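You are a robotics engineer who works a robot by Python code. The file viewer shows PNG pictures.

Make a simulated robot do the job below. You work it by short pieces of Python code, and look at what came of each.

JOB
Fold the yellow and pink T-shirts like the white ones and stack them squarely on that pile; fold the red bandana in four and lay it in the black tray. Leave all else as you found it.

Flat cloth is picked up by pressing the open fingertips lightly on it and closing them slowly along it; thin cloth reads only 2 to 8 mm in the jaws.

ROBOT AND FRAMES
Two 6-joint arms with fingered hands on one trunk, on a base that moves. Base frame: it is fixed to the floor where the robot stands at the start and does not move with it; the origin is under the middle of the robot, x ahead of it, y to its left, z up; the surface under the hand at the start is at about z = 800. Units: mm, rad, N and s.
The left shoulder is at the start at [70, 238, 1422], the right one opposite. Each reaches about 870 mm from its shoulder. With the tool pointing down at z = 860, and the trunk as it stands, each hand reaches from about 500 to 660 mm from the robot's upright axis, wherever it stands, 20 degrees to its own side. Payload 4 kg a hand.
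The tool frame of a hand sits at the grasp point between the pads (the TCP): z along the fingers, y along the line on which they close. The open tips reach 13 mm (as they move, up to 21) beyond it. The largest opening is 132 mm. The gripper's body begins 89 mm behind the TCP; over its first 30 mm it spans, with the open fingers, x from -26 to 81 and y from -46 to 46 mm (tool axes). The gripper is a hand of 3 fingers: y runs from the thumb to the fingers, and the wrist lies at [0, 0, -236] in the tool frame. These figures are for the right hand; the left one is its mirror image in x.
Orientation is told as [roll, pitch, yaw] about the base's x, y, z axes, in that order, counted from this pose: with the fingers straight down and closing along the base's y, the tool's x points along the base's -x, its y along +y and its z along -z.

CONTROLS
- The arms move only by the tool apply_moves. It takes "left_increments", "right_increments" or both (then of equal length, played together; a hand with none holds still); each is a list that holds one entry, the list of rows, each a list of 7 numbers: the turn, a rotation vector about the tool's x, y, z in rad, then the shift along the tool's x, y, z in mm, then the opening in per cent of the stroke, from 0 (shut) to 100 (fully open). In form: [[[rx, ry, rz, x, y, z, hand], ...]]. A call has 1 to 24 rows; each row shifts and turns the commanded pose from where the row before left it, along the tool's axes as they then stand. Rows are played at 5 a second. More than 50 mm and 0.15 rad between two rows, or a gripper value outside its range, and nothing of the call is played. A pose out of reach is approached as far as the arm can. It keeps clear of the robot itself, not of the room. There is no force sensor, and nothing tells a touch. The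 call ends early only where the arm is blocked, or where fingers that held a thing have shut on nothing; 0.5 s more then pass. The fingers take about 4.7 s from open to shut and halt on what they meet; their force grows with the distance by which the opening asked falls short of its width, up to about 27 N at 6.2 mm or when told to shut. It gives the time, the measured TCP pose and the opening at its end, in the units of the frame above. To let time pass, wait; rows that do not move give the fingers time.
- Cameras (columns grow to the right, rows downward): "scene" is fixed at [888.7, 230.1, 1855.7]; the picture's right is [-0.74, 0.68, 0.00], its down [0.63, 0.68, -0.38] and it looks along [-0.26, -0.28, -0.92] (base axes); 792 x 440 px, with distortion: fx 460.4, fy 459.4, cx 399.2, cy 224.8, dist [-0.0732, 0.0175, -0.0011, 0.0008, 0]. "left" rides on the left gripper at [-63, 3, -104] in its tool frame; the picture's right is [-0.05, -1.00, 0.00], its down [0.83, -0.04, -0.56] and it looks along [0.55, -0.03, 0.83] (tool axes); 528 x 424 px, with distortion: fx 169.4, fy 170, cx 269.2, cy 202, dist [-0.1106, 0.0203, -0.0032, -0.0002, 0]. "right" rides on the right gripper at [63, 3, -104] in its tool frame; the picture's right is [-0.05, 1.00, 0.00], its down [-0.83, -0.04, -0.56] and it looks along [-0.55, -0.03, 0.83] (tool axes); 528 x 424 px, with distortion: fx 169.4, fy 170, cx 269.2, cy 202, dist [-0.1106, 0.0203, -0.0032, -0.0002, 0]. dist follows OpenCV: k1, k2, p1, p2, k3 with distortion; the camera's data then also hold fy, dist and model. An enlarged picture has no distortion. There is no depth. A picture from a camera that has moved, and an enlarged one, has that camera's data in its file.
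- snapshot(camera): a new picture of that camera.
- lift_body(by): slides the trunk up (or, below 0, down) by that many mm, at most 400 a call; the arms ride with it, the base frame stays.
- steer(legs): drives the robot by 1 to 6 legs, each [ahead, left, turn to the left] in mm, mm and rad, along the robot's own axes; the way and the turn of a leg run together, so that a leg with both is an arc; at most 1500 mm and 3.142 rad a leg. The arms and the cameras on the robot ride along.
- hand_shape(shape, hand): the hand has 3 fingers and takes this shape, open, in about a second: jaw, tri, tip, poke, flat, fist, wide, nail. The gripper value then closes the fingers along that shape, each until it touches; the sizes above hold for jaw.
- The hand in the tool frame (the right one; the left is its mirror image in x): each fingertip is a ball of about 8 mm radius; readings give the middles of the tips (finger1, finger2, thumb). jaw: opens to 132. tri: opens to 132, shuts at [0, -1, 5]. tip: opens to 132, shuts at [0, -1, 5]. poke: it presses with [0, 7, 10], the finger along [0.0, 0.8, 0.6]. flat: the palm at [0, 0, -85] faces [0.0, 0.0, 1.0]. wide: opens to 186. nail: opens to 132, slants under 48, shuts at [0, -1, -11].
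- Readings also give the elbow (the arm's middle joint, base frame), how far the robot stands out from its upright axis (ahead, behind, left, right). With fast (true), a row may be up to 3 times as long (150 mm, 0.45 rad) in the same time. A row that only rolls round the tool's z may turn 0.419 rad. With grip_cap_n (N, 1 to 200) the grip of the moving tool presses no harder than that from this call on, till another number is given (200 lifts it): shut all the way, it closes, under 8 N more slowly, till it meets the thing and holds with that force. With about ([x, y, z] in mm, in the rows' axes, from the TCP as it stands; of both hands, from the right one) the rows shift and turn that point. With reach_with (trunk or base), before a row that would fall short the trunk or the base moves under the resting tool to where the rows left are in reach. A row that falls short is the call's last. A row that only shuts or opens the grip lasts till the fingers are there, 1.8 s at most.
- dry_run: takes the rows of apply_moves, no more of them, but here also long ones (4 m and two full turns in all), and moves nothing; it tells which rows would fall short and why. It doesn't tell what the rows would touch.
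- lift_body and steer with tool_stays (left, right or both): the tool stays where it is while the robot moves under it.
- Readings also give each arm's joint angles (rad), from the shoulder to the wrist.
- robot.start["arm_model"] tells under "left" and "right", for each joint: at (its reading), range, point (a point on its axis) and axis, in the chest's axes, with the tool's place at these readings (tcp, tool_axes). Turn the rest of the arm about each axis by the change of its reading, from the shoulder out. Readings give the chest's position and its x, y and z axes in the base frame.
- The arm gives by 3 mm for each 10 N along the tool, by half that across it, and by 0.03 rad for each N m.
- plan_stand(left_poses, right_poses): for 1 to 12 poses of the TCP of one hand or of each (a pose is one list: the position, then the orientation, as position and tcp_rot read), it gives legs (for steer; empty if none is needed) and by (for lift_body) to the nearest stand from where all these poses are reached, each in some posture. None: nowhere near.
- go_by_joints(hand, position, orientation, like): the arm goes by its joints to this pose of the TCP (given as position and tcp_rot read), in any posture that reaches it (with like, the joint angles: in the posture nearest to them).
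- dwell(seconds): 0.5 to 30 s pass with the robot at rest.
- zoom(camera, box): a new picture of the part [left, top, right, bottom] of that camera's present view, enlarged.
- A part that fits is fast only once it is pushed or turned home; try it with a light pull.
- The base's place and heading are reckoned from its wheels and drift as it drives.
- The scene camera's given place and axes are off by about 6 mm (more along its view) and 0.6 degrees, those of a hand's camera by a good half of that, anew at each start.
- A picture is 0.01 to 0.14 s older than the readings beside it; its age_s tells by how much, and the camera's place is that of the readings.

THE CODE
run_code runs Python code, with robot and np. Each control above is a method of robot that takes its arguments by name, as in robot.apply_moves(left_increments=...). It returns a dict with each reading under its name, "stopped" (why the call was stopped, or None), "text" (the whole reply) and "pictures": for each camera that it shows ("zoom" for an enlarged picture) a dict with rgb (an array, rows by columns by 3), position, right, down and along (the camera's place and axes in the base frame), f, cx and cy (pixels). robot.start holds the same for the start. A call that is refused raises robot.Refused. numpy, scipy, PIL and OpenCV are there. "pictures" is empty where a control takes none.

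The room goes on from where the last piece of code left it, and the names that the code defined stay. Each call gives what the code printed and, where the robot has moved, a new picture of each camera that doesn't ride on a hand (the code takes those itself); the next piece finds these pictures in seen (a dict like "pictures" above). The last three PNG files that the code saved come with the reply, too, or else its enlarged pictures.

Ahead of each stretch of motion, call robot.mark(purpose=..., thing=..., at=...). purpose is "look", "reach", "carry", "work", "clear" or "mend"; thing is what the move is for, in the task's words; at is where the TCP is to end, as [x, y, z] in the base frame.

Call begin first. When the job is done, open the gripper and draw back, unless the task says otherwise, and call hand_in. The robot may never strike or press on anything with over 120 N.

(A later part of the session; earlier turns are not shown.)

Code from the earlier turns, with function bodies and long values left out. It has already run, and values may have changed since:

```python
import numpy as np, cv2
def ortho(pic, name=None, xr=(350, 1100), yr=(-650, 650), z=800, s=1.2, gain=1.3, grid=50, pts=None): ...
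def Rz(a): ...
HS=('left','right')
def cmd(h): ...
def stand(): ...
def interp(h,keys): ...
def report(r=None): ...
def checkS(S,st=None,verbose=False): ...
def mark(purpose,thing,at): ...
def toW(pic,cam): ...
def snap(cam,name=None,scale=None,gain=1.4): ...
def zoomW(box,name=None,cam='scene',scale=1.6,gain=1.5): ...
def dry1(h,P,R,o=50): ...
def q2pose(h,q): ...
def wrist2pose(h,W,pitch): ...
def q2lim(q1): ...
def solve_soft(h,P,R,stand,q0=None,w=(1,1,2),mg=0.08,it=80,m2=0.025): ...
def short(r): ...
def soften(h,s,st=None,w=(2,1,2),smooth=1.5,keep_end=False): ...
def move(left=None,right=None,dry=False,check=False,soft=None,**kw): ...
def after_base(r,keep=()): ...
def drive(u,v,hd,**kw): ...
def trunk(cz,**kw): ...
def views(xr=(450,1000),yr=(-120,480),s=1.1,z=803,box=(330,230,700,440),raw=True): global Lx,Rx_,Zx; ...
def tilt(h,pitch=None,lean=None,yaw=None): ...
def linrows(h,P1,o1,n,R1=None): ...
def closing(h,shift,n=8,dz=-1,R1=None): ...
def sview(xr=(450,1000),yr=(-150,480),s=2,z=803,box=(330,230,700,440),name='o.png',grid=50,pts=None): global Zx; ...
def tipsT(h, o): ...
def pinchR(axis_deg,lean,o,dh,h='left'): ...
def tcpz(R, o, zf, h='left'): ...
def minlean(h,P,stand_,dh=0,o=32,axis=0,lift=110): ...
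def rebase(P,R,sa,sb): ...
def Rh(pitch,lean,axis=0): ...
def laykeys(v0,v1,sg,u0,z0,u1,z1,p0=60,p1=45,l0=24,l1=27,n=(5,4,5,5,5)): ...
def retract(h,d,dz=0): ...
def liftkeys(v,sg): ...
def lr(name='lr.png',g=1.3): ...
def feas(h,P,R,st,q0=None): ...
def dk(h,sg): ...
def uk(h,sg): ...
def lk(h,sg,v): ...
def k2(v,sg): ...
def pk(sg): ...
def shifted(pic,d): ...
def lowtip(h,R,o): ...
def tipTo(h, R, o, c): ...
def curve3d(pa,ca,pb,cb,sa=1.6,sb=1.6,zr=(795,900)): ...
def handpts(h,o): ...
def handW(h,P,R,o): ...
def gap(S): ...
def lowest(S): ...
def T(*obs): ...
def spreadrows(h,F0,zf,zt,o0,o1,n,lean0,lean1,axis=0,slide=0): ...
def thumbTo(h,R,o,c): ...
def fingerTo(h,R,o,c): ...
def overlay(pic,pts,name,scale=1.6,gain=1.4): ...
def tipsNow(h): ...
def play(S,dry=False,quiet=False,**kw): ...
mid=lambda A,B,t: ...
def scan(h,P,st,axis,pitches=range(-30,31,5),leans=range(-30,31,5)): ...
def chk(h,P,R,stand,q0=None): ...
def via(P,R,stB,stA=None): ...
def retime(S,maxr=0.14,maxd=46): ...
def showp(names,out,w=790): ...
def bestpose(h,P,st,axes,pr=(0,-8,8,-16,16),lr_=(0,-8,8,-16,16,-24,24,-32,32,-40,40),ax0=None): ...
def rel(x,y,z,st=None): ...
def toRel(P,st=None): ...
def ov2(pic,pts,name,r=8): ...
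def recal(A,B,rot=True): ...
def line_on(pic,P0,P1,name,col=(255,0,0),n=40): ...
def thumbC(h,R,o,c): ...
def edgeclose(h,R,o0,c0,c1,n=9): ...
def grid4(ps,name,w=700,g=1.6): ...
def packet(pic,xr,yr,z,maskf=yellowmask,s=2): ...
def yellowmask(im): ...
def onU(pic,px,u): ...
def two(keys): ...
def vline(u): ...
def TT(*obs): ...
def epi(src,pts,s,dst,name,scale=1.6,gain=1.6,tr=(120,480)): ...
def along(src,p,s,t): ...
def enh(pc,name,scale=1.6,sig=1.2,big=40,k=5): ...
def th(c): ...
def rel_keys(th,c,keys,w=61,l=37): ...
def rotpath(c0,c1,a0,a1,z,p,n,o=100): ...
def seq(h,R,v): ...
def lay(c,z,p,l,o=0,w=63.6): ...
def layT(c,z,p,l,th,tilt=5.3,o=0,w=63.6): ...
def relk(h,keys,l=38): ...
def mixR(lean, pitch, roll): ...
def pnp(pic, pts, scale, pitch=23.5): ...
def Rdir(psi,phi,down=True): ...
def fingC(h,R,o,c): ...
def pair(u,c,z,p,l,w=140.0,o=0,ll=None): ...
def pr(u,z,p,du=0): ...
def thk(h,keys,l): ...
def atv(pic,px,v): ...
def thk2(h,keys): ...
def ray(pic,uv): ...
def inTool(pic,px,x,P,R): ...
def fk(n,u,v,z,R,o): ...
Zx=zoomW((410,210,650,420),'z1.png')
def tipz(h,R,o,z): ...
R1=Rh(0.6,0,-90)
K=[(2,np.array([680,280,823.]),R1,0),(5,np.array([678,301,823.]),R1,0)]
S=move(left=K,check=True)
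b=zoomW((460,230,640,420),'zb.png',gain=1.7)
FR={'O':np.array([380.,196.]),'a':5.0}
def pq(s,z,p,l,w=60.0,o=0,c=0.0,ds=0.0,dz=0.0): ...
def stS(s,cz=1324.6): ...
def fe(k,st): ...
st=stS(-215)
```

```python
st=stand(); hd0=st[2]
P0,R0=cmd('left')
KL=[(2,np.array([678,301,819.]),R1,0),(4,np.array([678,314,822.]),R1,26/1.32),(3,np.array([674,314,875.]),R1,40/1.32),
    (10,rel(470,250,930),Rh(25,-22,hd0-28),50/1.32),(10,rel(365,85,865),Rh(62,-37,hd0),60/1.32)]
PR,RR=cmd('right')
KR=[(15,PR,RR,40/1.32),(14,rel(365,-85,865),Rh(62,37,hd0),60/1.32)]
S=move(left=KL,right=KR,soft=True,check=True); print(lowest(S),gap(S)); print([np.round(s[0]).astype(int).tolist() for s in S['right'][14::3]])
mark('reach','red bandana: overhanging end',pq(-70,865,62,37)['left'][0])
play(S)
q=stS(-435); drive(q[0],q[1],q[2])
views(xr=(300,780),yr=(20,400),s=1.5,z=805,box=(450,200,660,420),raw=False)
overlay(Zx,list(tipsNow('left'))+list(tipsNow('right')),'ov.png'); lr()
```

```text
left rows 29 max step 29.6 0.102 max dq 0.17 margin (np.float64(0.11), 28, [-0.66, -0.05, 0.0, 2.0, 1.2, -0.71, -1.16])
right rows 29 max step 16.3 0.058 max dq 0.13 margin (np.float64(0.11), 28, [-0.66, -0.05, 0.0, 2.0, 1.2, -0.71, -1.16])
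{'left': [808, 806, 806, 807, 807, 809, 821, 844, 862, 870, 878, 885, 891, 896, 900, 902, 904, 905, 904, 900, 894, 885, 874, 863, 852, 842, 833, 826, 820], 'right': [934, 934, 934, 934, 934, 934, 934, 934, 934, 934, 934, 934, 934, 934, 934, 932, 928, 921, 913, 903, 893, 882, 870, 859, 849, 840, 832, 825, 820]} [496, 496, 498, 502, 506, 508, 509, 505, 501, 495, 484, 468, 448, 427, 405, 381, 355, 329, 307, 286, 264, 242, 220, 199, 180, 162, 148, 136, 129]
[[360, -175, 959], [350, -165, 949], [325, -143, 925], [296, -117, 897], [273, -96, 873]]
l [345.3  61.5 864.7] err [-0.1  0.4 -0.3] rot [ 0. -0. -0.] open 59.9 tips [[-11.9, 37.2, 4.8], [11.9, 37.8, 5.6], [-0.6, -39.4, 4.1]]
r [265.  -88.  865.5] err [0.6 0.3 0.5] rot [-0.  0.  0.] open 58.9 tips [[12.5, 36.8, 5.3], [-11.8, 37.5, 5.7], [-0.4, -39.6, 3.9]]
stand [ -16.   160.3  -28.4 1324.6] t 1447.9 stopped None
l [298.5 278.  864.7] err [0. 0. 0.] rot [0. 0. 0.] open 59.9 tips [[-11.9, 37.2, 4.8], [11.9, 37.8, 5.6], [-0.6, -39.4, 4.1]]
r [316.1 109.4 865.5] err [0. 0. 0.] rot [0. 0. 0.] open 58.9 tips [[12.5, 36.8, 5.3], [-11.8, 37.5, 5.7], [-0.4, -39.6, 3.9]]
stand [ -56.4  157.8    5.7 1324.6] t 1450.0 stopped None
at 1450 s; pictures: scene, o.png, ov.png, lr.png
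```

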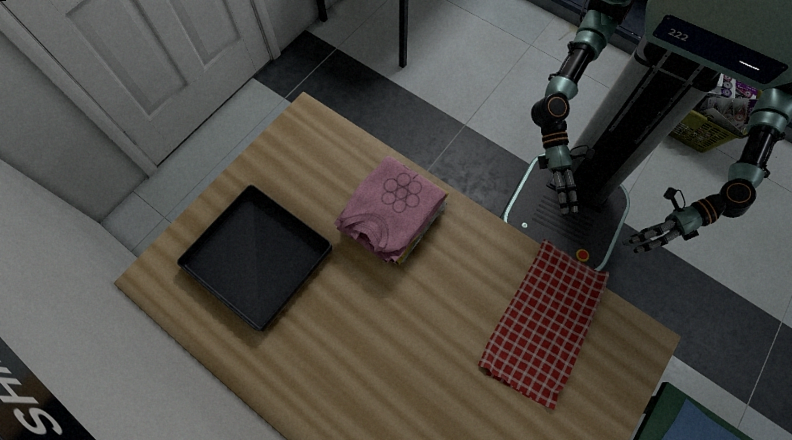

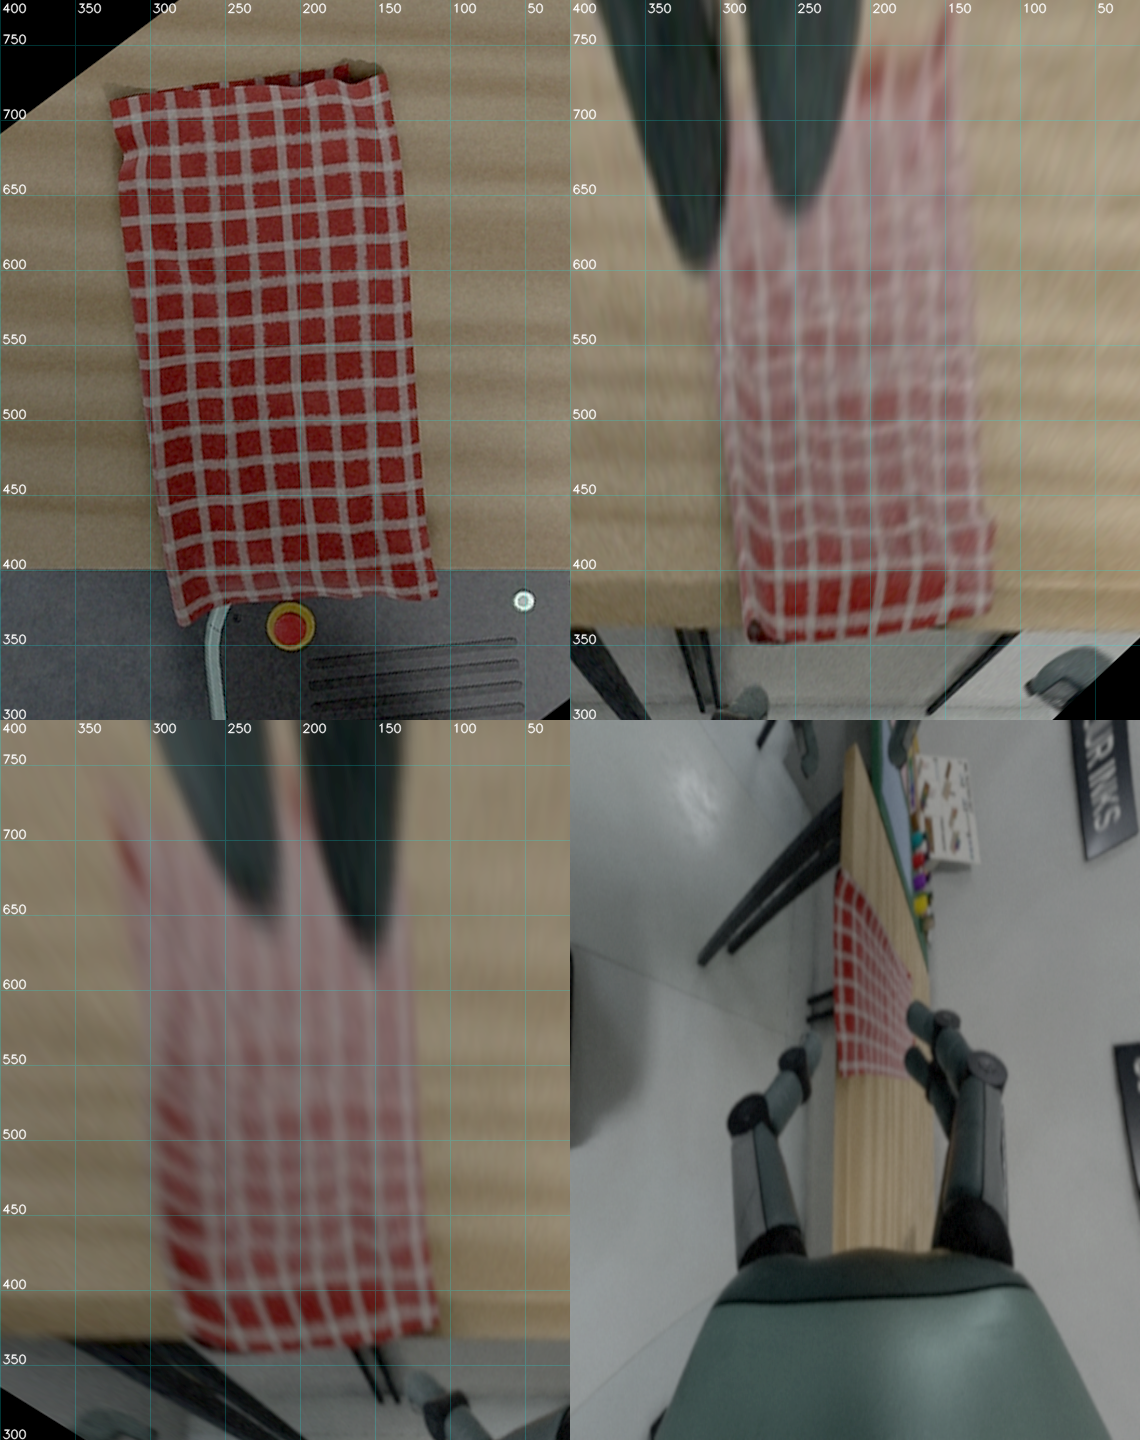

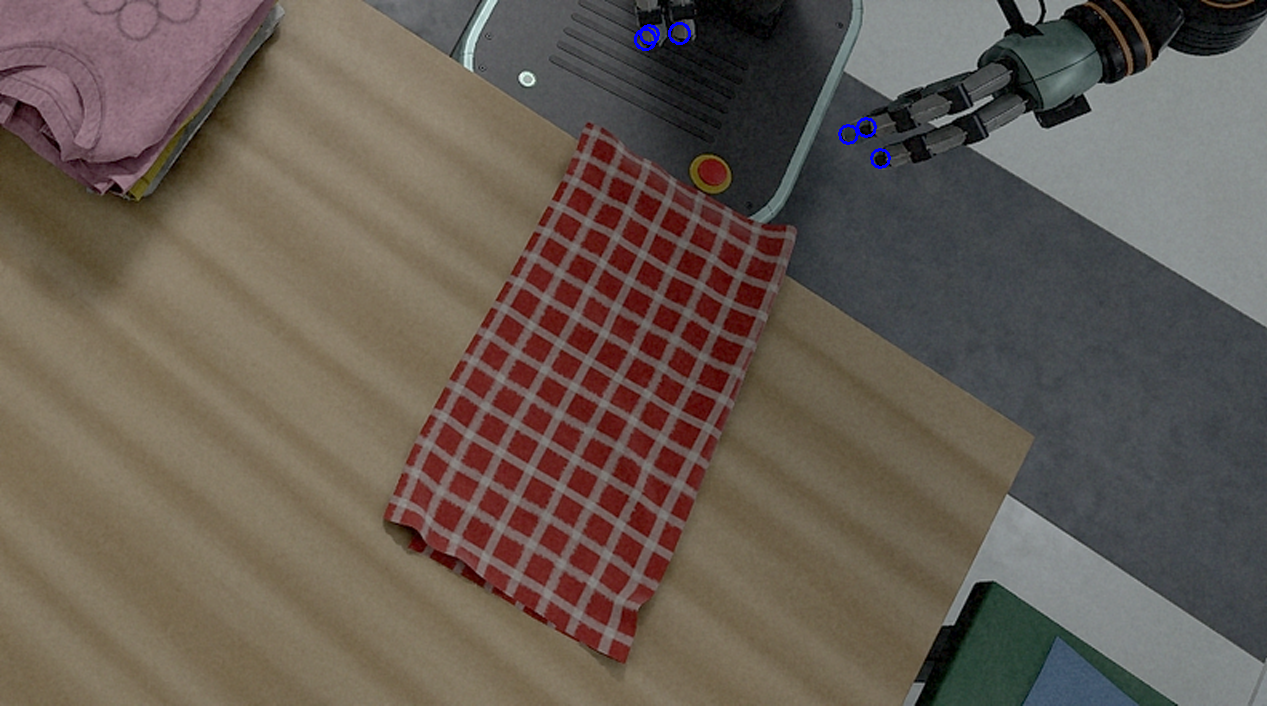

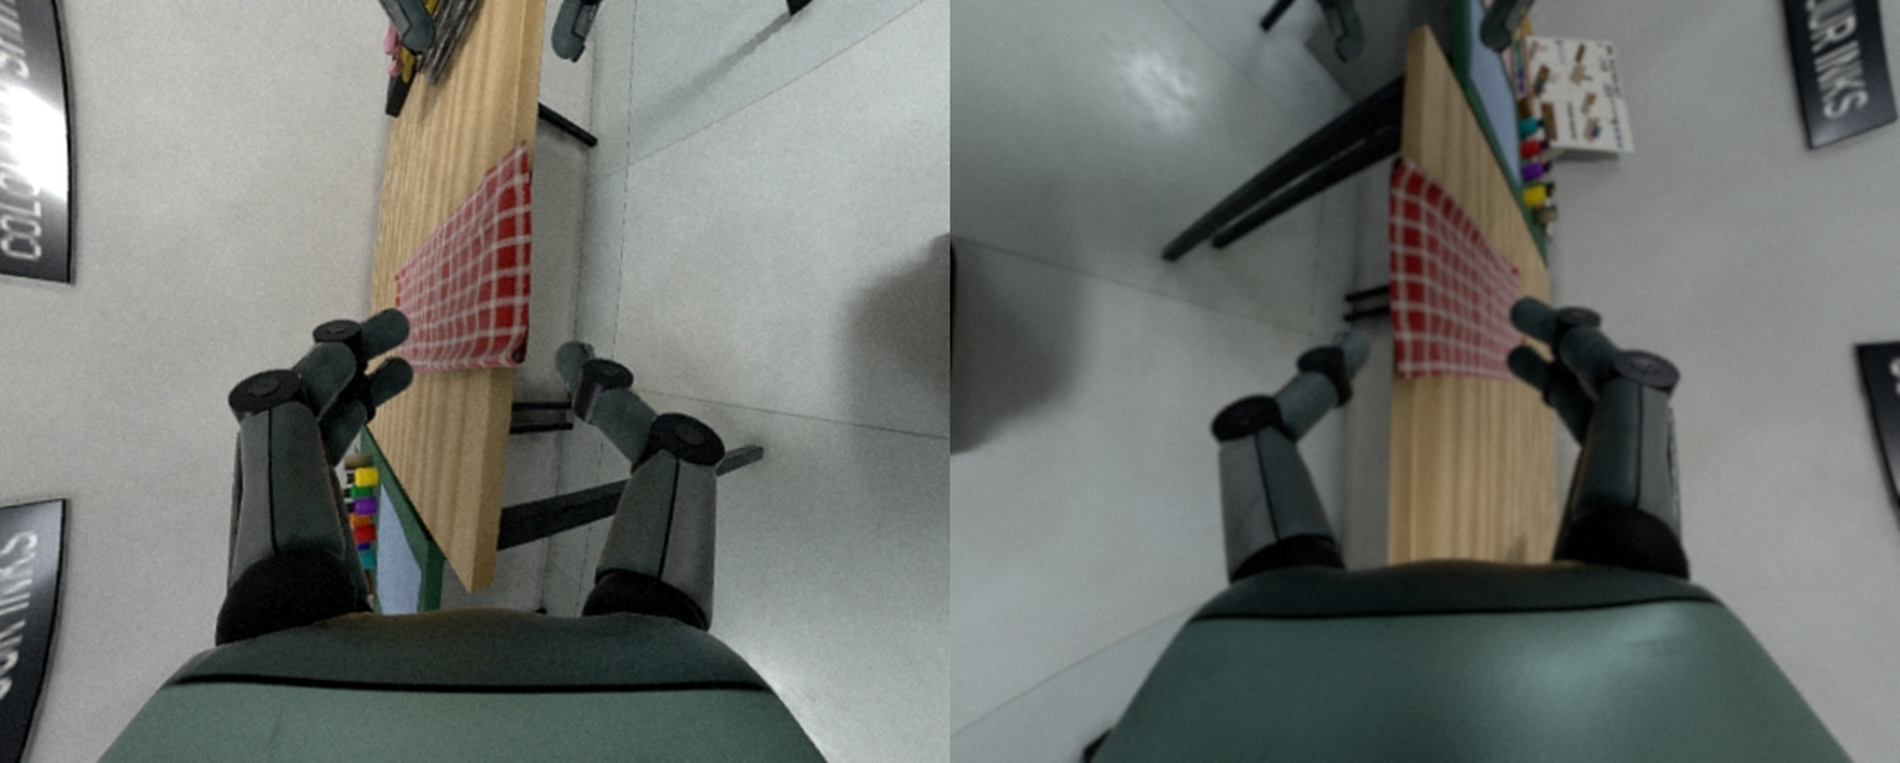

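```python
a=zoomW((235,65,335,220),'za.png','left',gain=1.6)
c=zoomW((205,75,305,225),'zc.png','right',gain=1.6)
b=zoomW((535,185,665,290),None,gain=1.8); overlay(b,list(tipsNow('left'))+list(tipsNow('right')),'ov.png')
```

```text
at 1450 s; pictures: za.png, zc.png, ov.png
```

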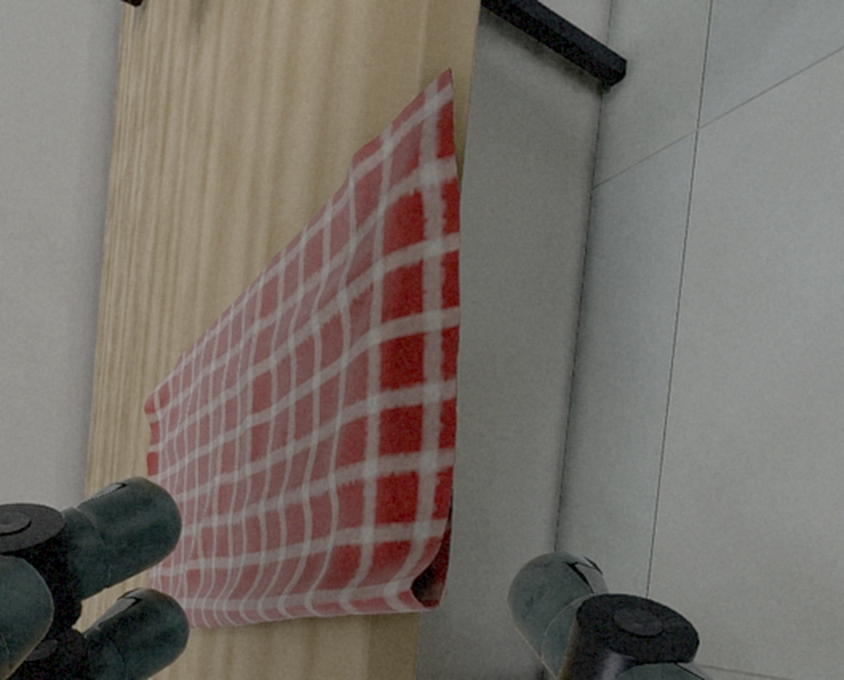

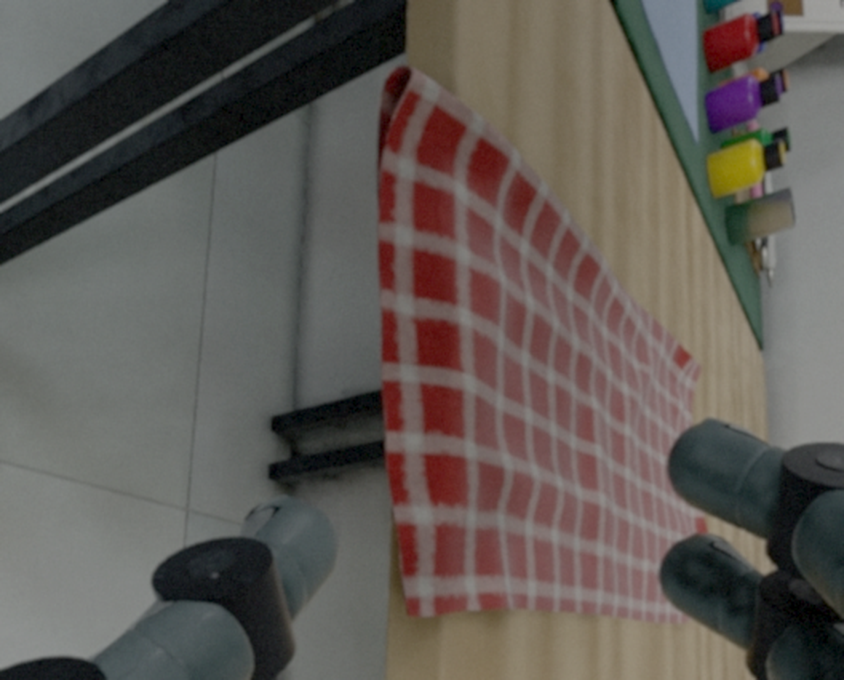

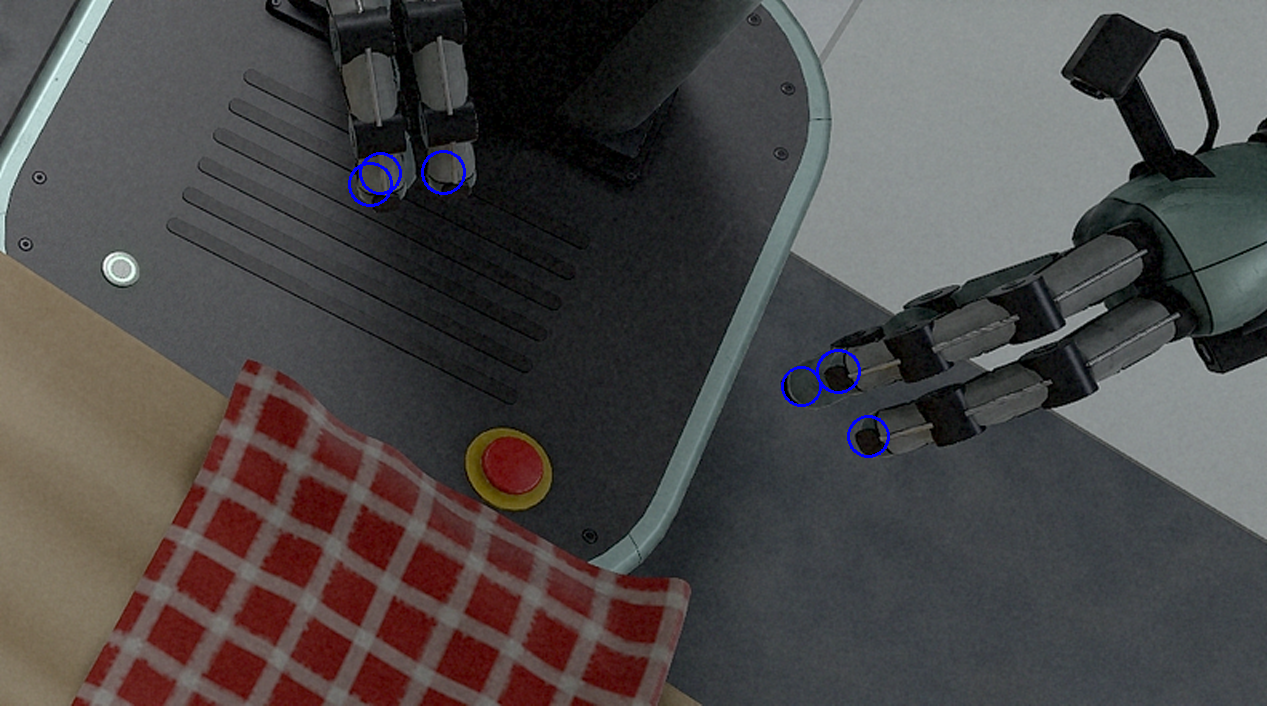

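```python
Ap=[(450,68),(452,85),(457,168),(459,243),(459,317),(456,390),(453,460),(445,528),(425,608)]
Cp=[(408,616),(405,590),(394,515),(386,441),(382,372),(380,300),(379,232),(383,162),(403,68)]
for pa,pc in zip(Ap,Cp): TT((a,pa,1.6),(c,pc,1.6))
print('with scene')
TT((a,Ap[0],1.6),(c,Cp[0],1.6),(b,(247,359),1.6)); TT((a,Ap[-1],1.6),(c,Cp[-1],1.6),(b,(686,582),1.6))
print('cross stripes 1,2 on long stripes 2 and 7')
TT((a,(432,176),1.6),(c,(422,516),1.6)); TT((a,(385,205),1.6),(c,(472,520),1.6)); TT((a,(420,532),1.6),(c,(405,168),1.6)); TT((a,(367,538),1.6),(c,(462,188),1.6))
print(a['position'],c['position'])
```

```text
[387. 107. 796.] [[-3.4, 0.1], [-3.7, 0.1]]
[384. 115. 797.] [[-3.6, 0.1], [-3.9, 0.1]]
[386. 139. 791.] [[-3.5, 0.1], [-3.7, 0.0]]
[385. 162. 788.] [[-3.1, 0.1], [-3.3, -0.0]]
[385. 186. 785.] [[-3.3, 0.0], [-3.4, -0.1]]
[384. 211. 784.] [[-3.1, 0.0], [-3.2, -0.1]]
[383. 234. 784.] [[-3.2, -0.0], [-3.3, -0.2]]
[381. 257. 786.] [[-3.3, -0.1], [-3.3, -0.2]]
[376. 284. 795.] [[-5.1, -0.2], [-5.1, -0.3]]
with scene
[382. 109. 800.] [[-3.0, -6.6], [-4.3, -4.2], [-1.3, 2.7]]
[366. 279. 803.] [[-4.3, -9.4], [-6.3, -14.2], [-2.9, 5.7]]
cross stripes 1,2 on long stripes 2 and 7
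[393. 139. 796.] [[-3.8, 0.0], [-4.1, 0.0]]
[414. 142. 801.] [[-3.8, -0.2], [-4.1, 0.1]]
[389. 259. 790.] [[-2.2, -0.1], [-2.2, -0.1]]
[409. 261. 799.] [[-2.9, -0.1], [-3.0, 0.1]]
[193.14 278.99 923.4 ] [212.57  86.89 926.2 ]
at 1450 s; pictures: none, as the robot has not moved
```

```python
def tk(h,keys,l=37,ax=None):
    ax=FR['a'] if ax is None else ax; s=1 if h=='left' else -1
    return [(n,thumbC(h,Rh(p,-s*l,ax),o,(u,v,z)),Rh(p,-s*l,ax),o/1.32) for n,u,v,z,p,o in keys]
KL=tk('left',[(7,338,256,775,68,48),(4,382,259,773,68,44)])
KR=tk('right',[(7,345,139,776,68,48),(4,385,143,775,68,44)])
S=move(left=KL,right=KR,soft=True,check=True); print(gap(S))
mark('reach','red bandana: overhanging end',KL[-1][1])
play(S); print(tipsNow('left'),tipsNow('right'))
Lx=snap('left');Rx_=snap('right'); lr()
b=zoomW((515,215,645,320),None,gain=1.8); overlay(b,list(tipsNow('left'))+list(tipsNow('right')),'ov.png')
```

```text
left rows 11 max step 14.0 0.021 max dq 0.09 margin (np.float64(0.06), 5, [-0.48, -0.1, 0.0, 1.66, 1.47, -0.67, -1.56])
right rows 11 max step 13.8 0.021 max dq 0.09 margin (np.float64(0.05), 7, [-0.44, -0.11, 0.0, 1.62, 1.47, -0.64, -1.58])
[124, 117, 108, 99, 90, 84, 80, 79, 79, 79, 79]
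l [391.1 262.1 802.4] err [ 0.5  0.2 -0.1] rot [ 0.    0.01 -0.  ] open 43.7 tips [[-11.6, 30.5, 5.0], [12.4, 30.3, 4.7], [0.6, -30.6, 3.8]]
r [394.6 141.7 804.9] err [0.6 0.  0.4] rot [ 0.  0. -0.] open 42.9 tips [[12.3, 30.3, 5.3], [-11.7, 28.8, 4.8], [0.2, -30.5, 3.6]]
stand [ -56.4  157.8    5.6 1324.6] t 1452.7 stopped None
[[400.95 250.65 831.73]
 [412.28 271.06 826.17]
 [382.78 259.63 772.8 ]] [[401.93 155.25 834.21]
 [415.98 136.92 827.5 ]
 [385.57 143.31 775.6 ]]
at 1453 s; pictures: scene, lr.png, ov.png
```

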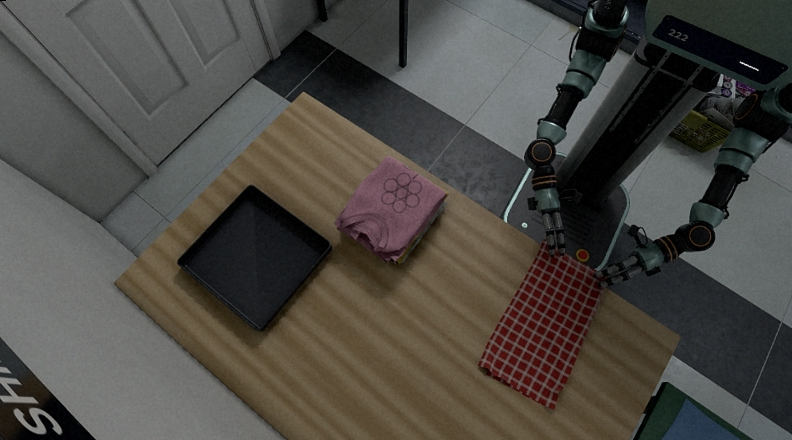

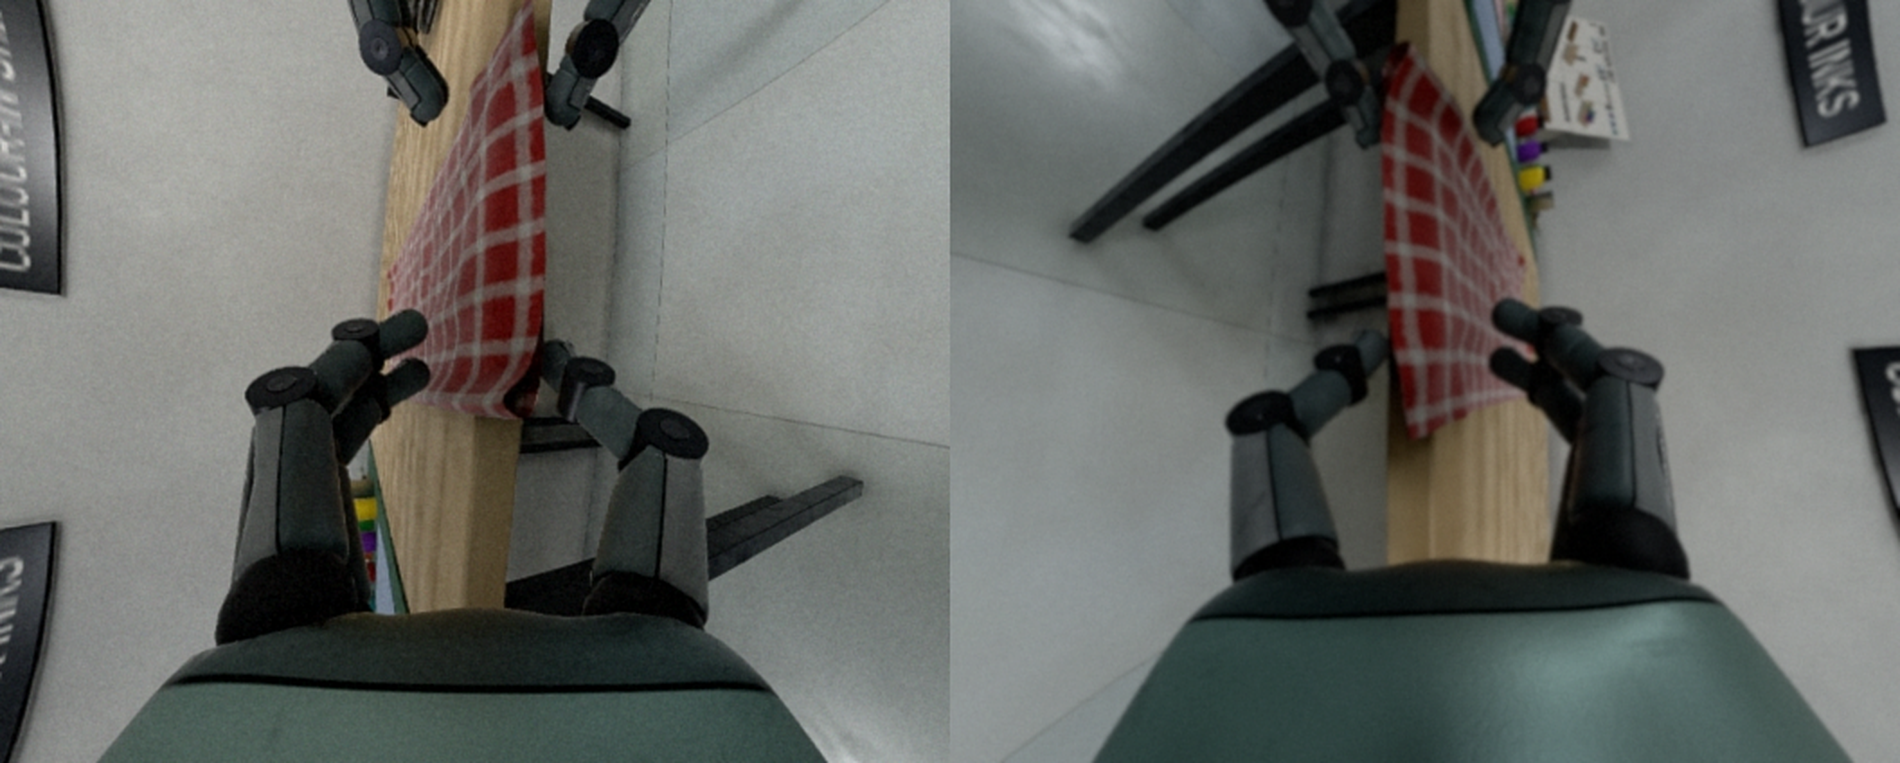

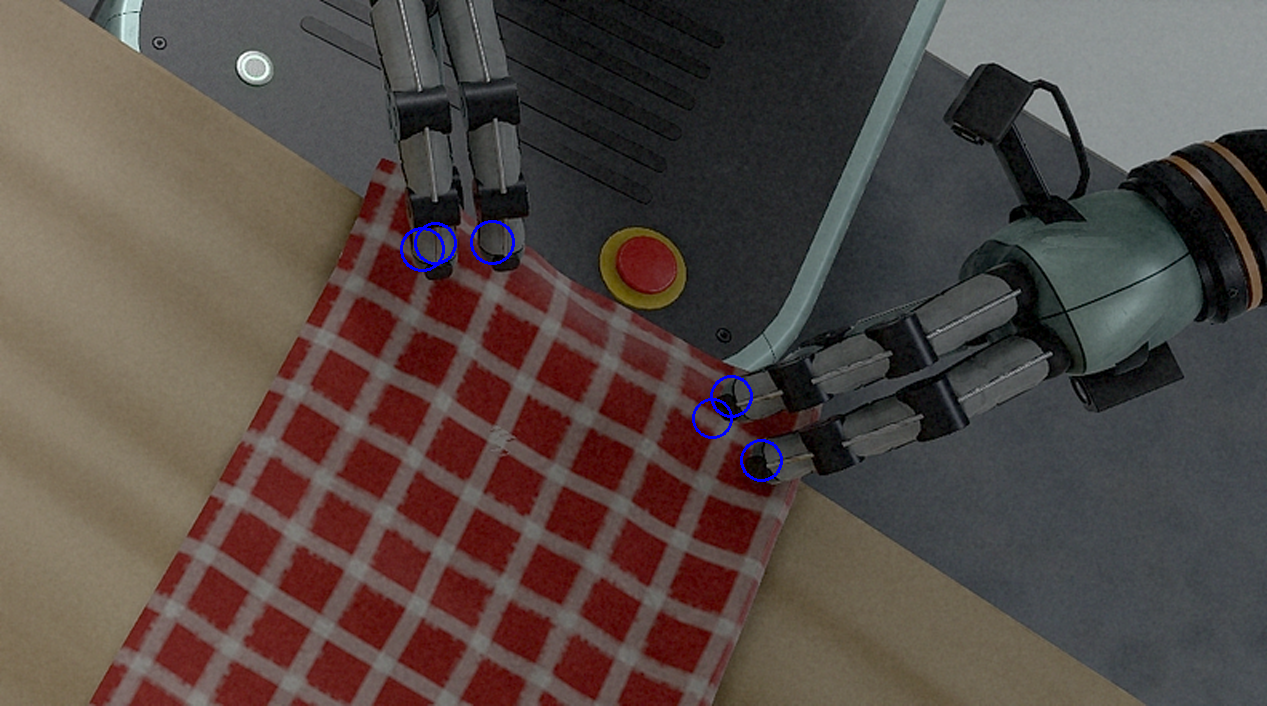

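```python
KL=tk('left',[(4,387,259,795,68,34),(2,388,259,805,68,28),(2,389,259,810,68,24)])
KR=tk('right',[(4,388.5,142,795,68,34),(2,390,142,806,68,28),(2,394.5,142,811.5,68,24)])
S=move(left=KL,right=KR,check=True)
play(S); print(tipsNow('left'),tipsNow('right'))
a=zoomW((225,140,335,250),'za.png','left',gain=1.6)
c=zoomW((205,140,315,250),'zc.png','right',gain=1.6)
b=zoomW((515,215,645,320),'zb.png',gain=1.8)
```

```text
left rows 8 max step 5.3 0.0 max dq 0.03 margin (np.float64(0.06), 7, [-0.35, -0.1, 0.0, 1.64, 1.32, -0.67, -1.39])
right rows 8 max step 4.6 0.0 max dq 0.02 margin (np.float64(0.05), 7, [-0.38, -0.11, 0.0, 1.67, 1.32, -0.65, -1.4])
l [394.3 261.9 830.2] err [ 0.4  0.3 -0.1] rot [ 0.    0.01 -0.  ] open 21.9 tips [[-12.2, 20.4, 6.1], [11.8, 20.9, 6.2], [0.2, -21.3, 3.8]]
r [399.2 140.3 831.2] err [-0.5  0.  -0.6] rot [ 0.  0. -0.] open 23.8 tips [[12.2, 20.5, 5.2], [-11.6, 20.2, 5.2], [-0.1, -21.0, 4.6]]
stand [ -56.4  157.9    5.6 1324.6] t 1455.3 stopped None
[[400.94 248.98 849.99]
 [412.86 269.2  844.95]
 [389.35 259.34 809.3 ]] [[402.87 153.48 851.44]
 [417.58 135.66 845.73]
 [394.6  142.68 810.34]]
at 1456 s; pictures: scene, za.png, zc.png, zb.png
```

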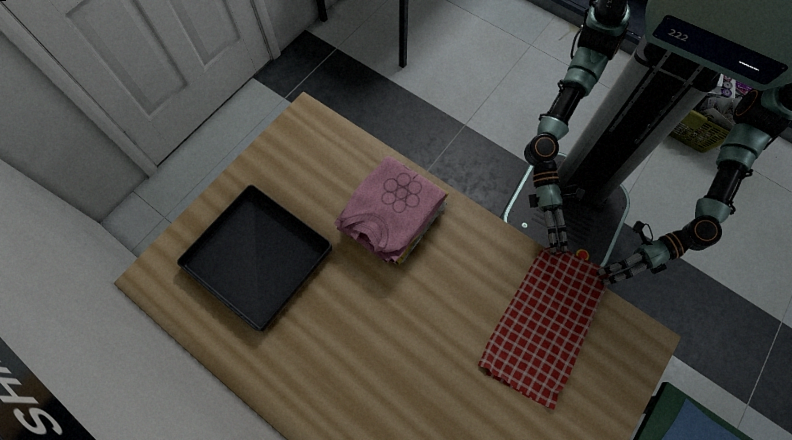

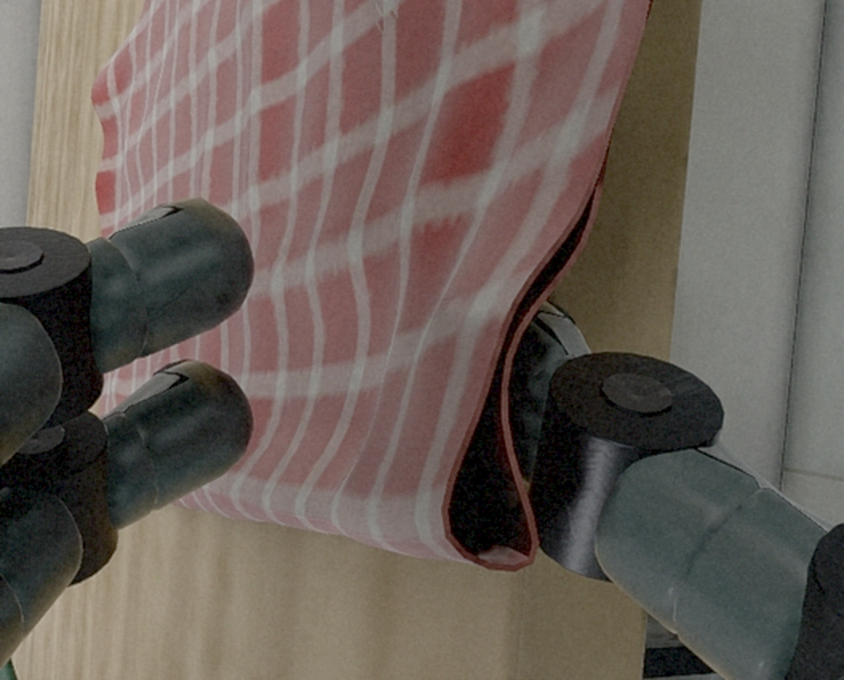

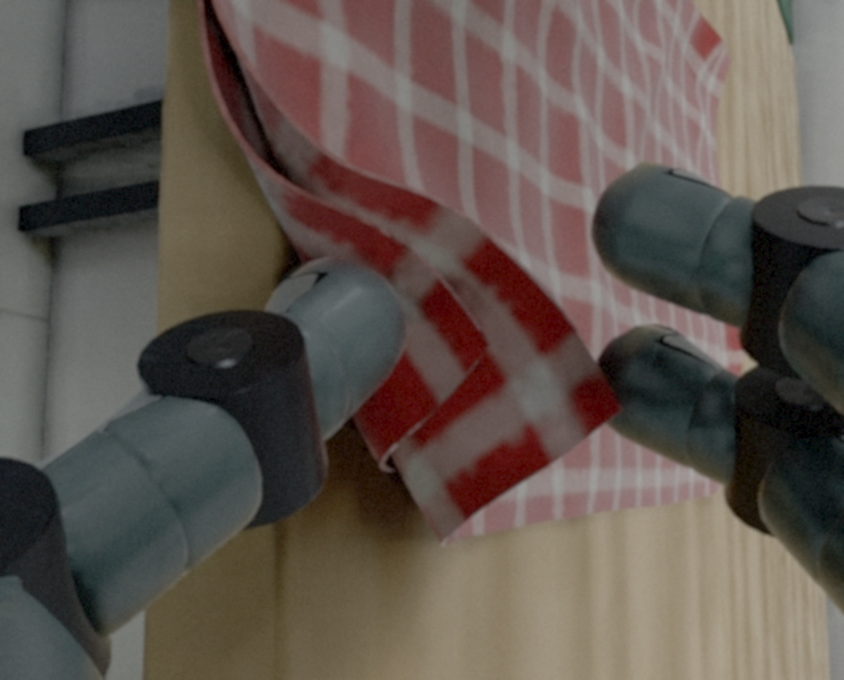

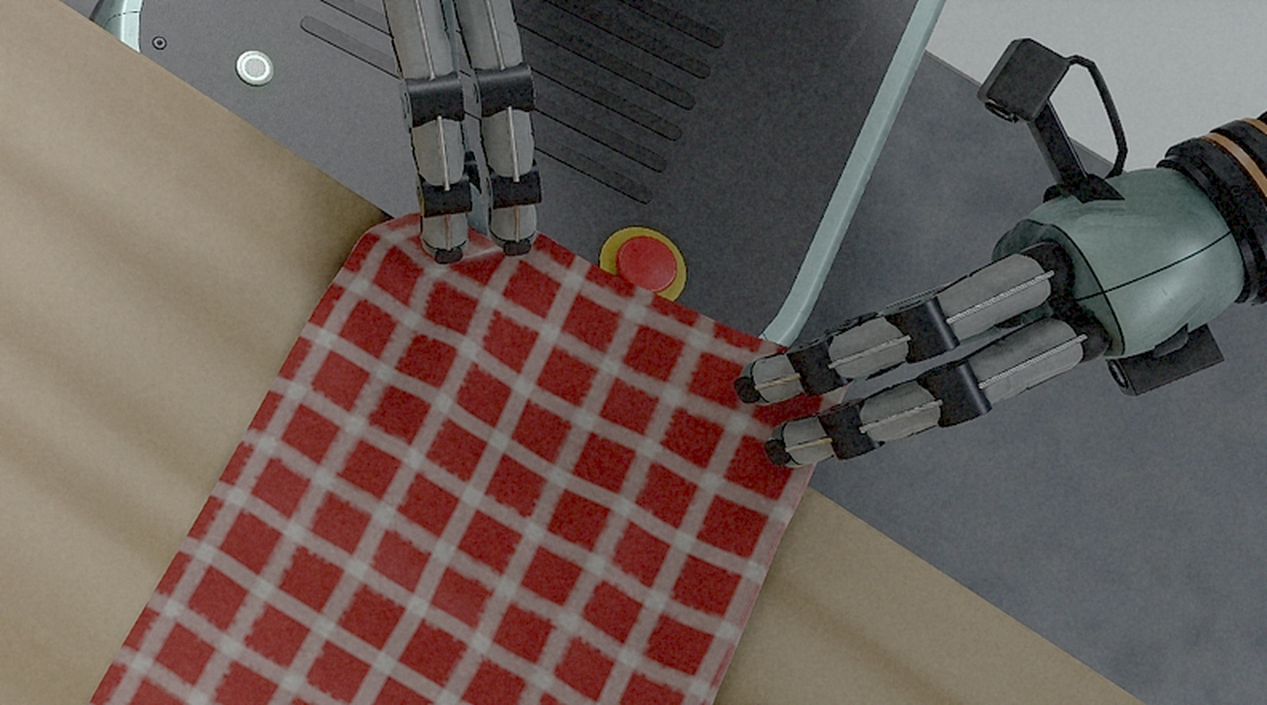

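```python
a2=zoomW((215,10,335,110),'za.png','left',gain=1.6)
```

```text
at 1456 s; pictures: za.png
```

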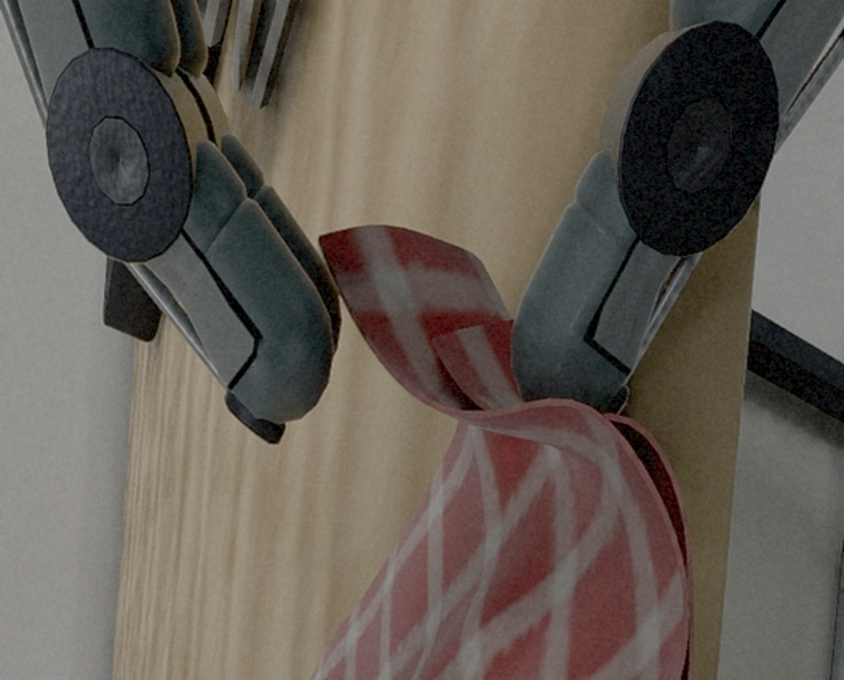

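```python
KR=tk('right',[(4,391,141,813.5,46,26)])
S=move(right=KR,check=True); print(lowest(S))
RL=Rh(68,-37,FR['a'])
S['left']=edgeclose('left',RL,22,(389,259,810),(389,259,811),6)
play(S); print(tipsNow('left'),tipsNow('right'))
a2=zoomW((215,10,335,110),'za.png','left',gain=1.6)
c=zoomW((205,140,315,250),'zc.png','right',gain=1.6)
Lx=snap('left','l.png')
```

```text
right rows 4 max step 1.4 0.121 max dq 0.26 margin (np.float64(0.04), 3, [-0.29, -0.12, 0.0, 1.8, 0.75, -0.93, -0.63])
{'right': [795, 801, 805, 805]}
l [389.9 262.3 820.2] err [0.5 1.  0.1] rot [-0.    0.01 -0.  ] open 4.6 tips [[-12.2, 6.5, 2.5], [12.9, 5.5, 3.5], [-0.3, -5.1, 0.7]]
r [404.3 140.3 830.7] err [ 0.2  0.3 -0.4] rot [ 0. -0. -0.] open 25.4 tips [[11.7, 21.3, 4.3], [-12.5, 21.2, 5.5], [0.8, -21.9, 3.8]]
stand [ -56.4  157.9    5.6 1324.6] t 1457.3 stopped None
[[388.39 250.84 828.25]
 [400.98 271.45 821.25]
 [388.34 261.46 815.34]] [[415.41 153.15 848.6 ]
 [428.06 135.59 837.71]
 [390.76 142.13 813.15]]
at 1457 s; pictures: scene, za.png, zc.png, l.png
```

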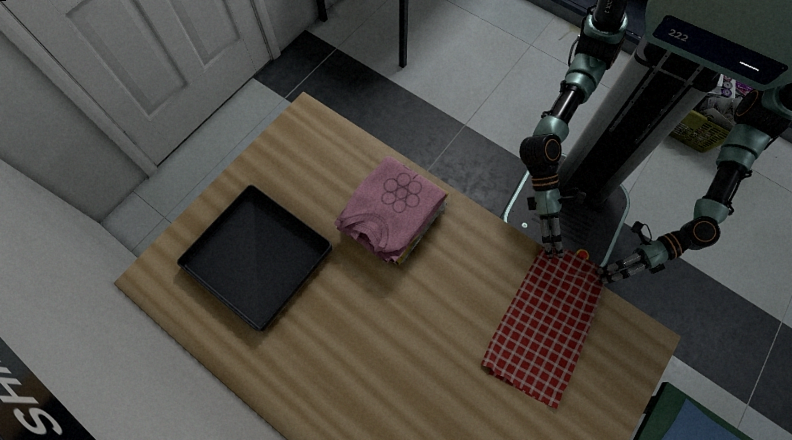

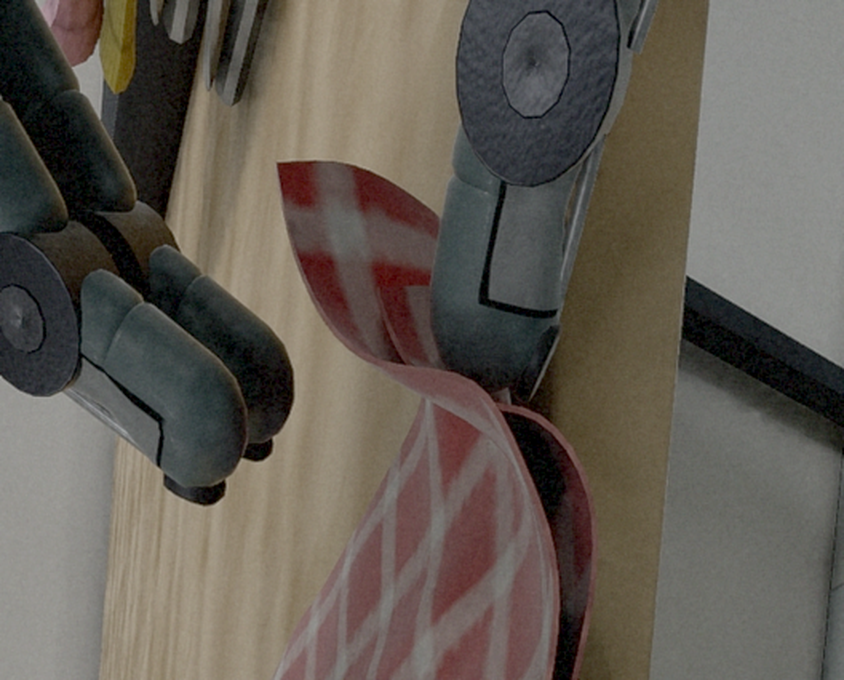

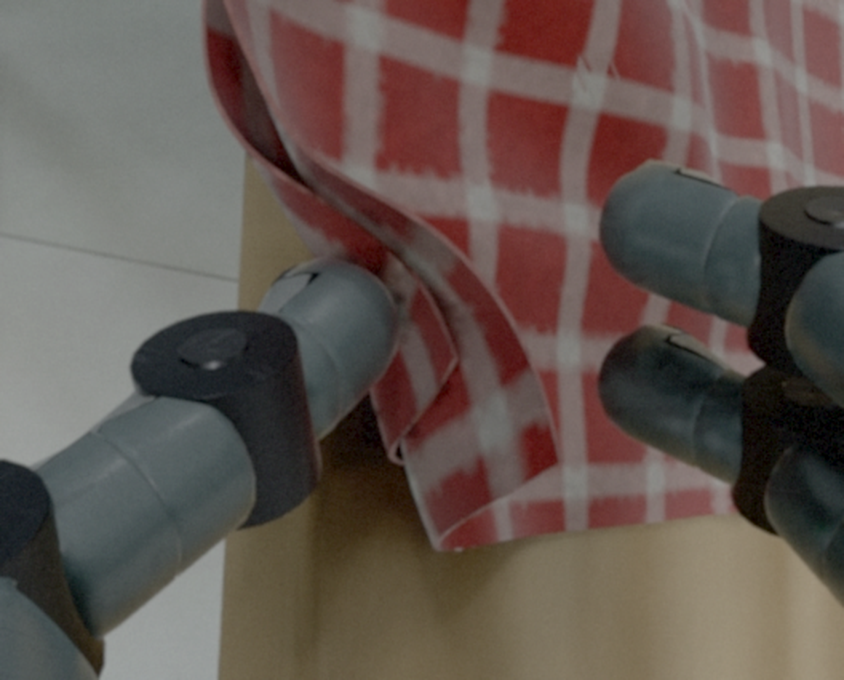

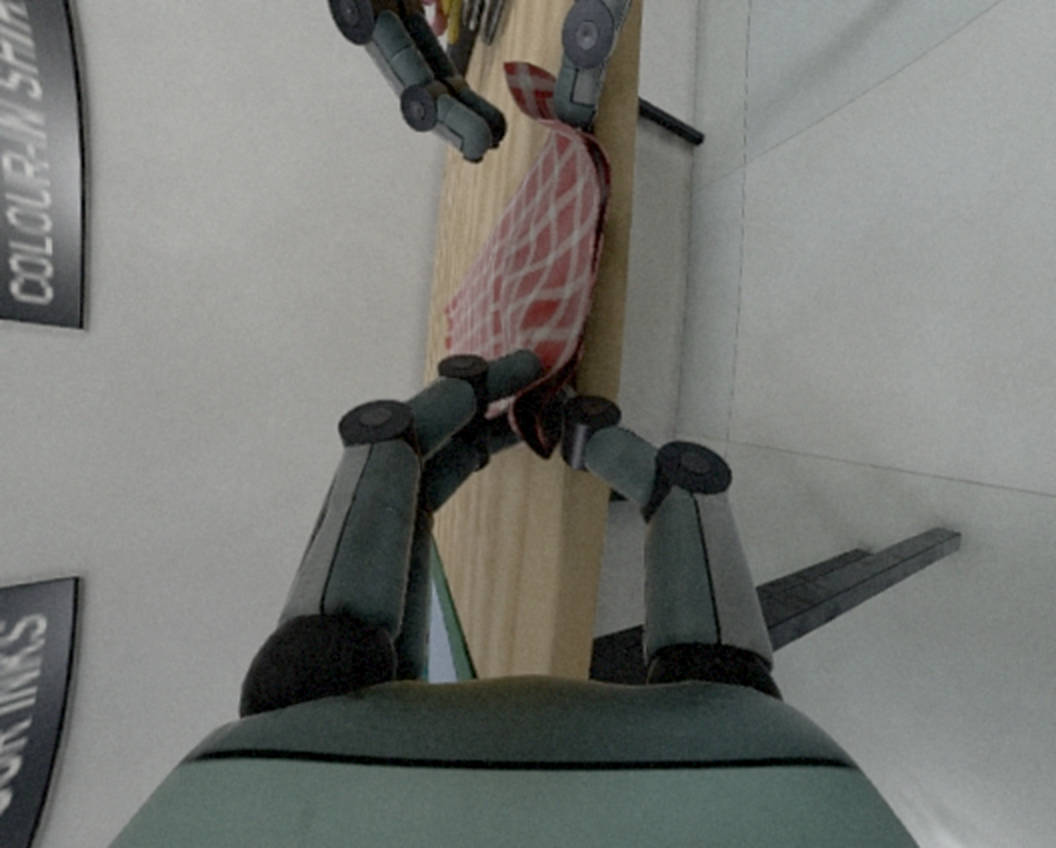

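```python
RR=Rh(46,37,FR['a'])
S={'right':edgeclose('right',RR,26,(391,141,813.5),(393,140,812),7)}; print(lowest(S))
play(S); print(tipsNow('right'))
a2=zoomW((215,10,335,110),'za.png','left',gain=1.6)
c=zoomW((205,140,315,250),'zc.png','right',gain=1.6)
b=zoomW((470,210,650,420),'zb.png',gain=1.7)
```

```text
{'right': [805, 805, 804, 804, 804, 803, 801, 801, 801]}
l [389.8 262.2 820.2] err [0.3 1.  0.1] rot [ 0.    0.01 -0.  ] open 4.6 tips [[-12.2, 6.5, 2.5], [12.9, 5.5, 3.5], [-0.3, -5.1, 0.7]]
r [396.4 138.9 820.4] err [-0.8  0.7  0.1] rot [ 0. -0. -0.] open 3.0 tips [[11.1, 5.0, 2.6], [-11.7, 6.2, 3.5], [0.1, -4.5, 0.9]]
stand [ -56.4  157.9    5.6 1324.6] t 1459.4 stopped None
[[395.63 149.29 827.23]
 [408.32 132.67 818.03]
 [393.68 139.32 816.7 ]]
at 1461 s; pictures: scene, za.png, zc.png, zb.png
```

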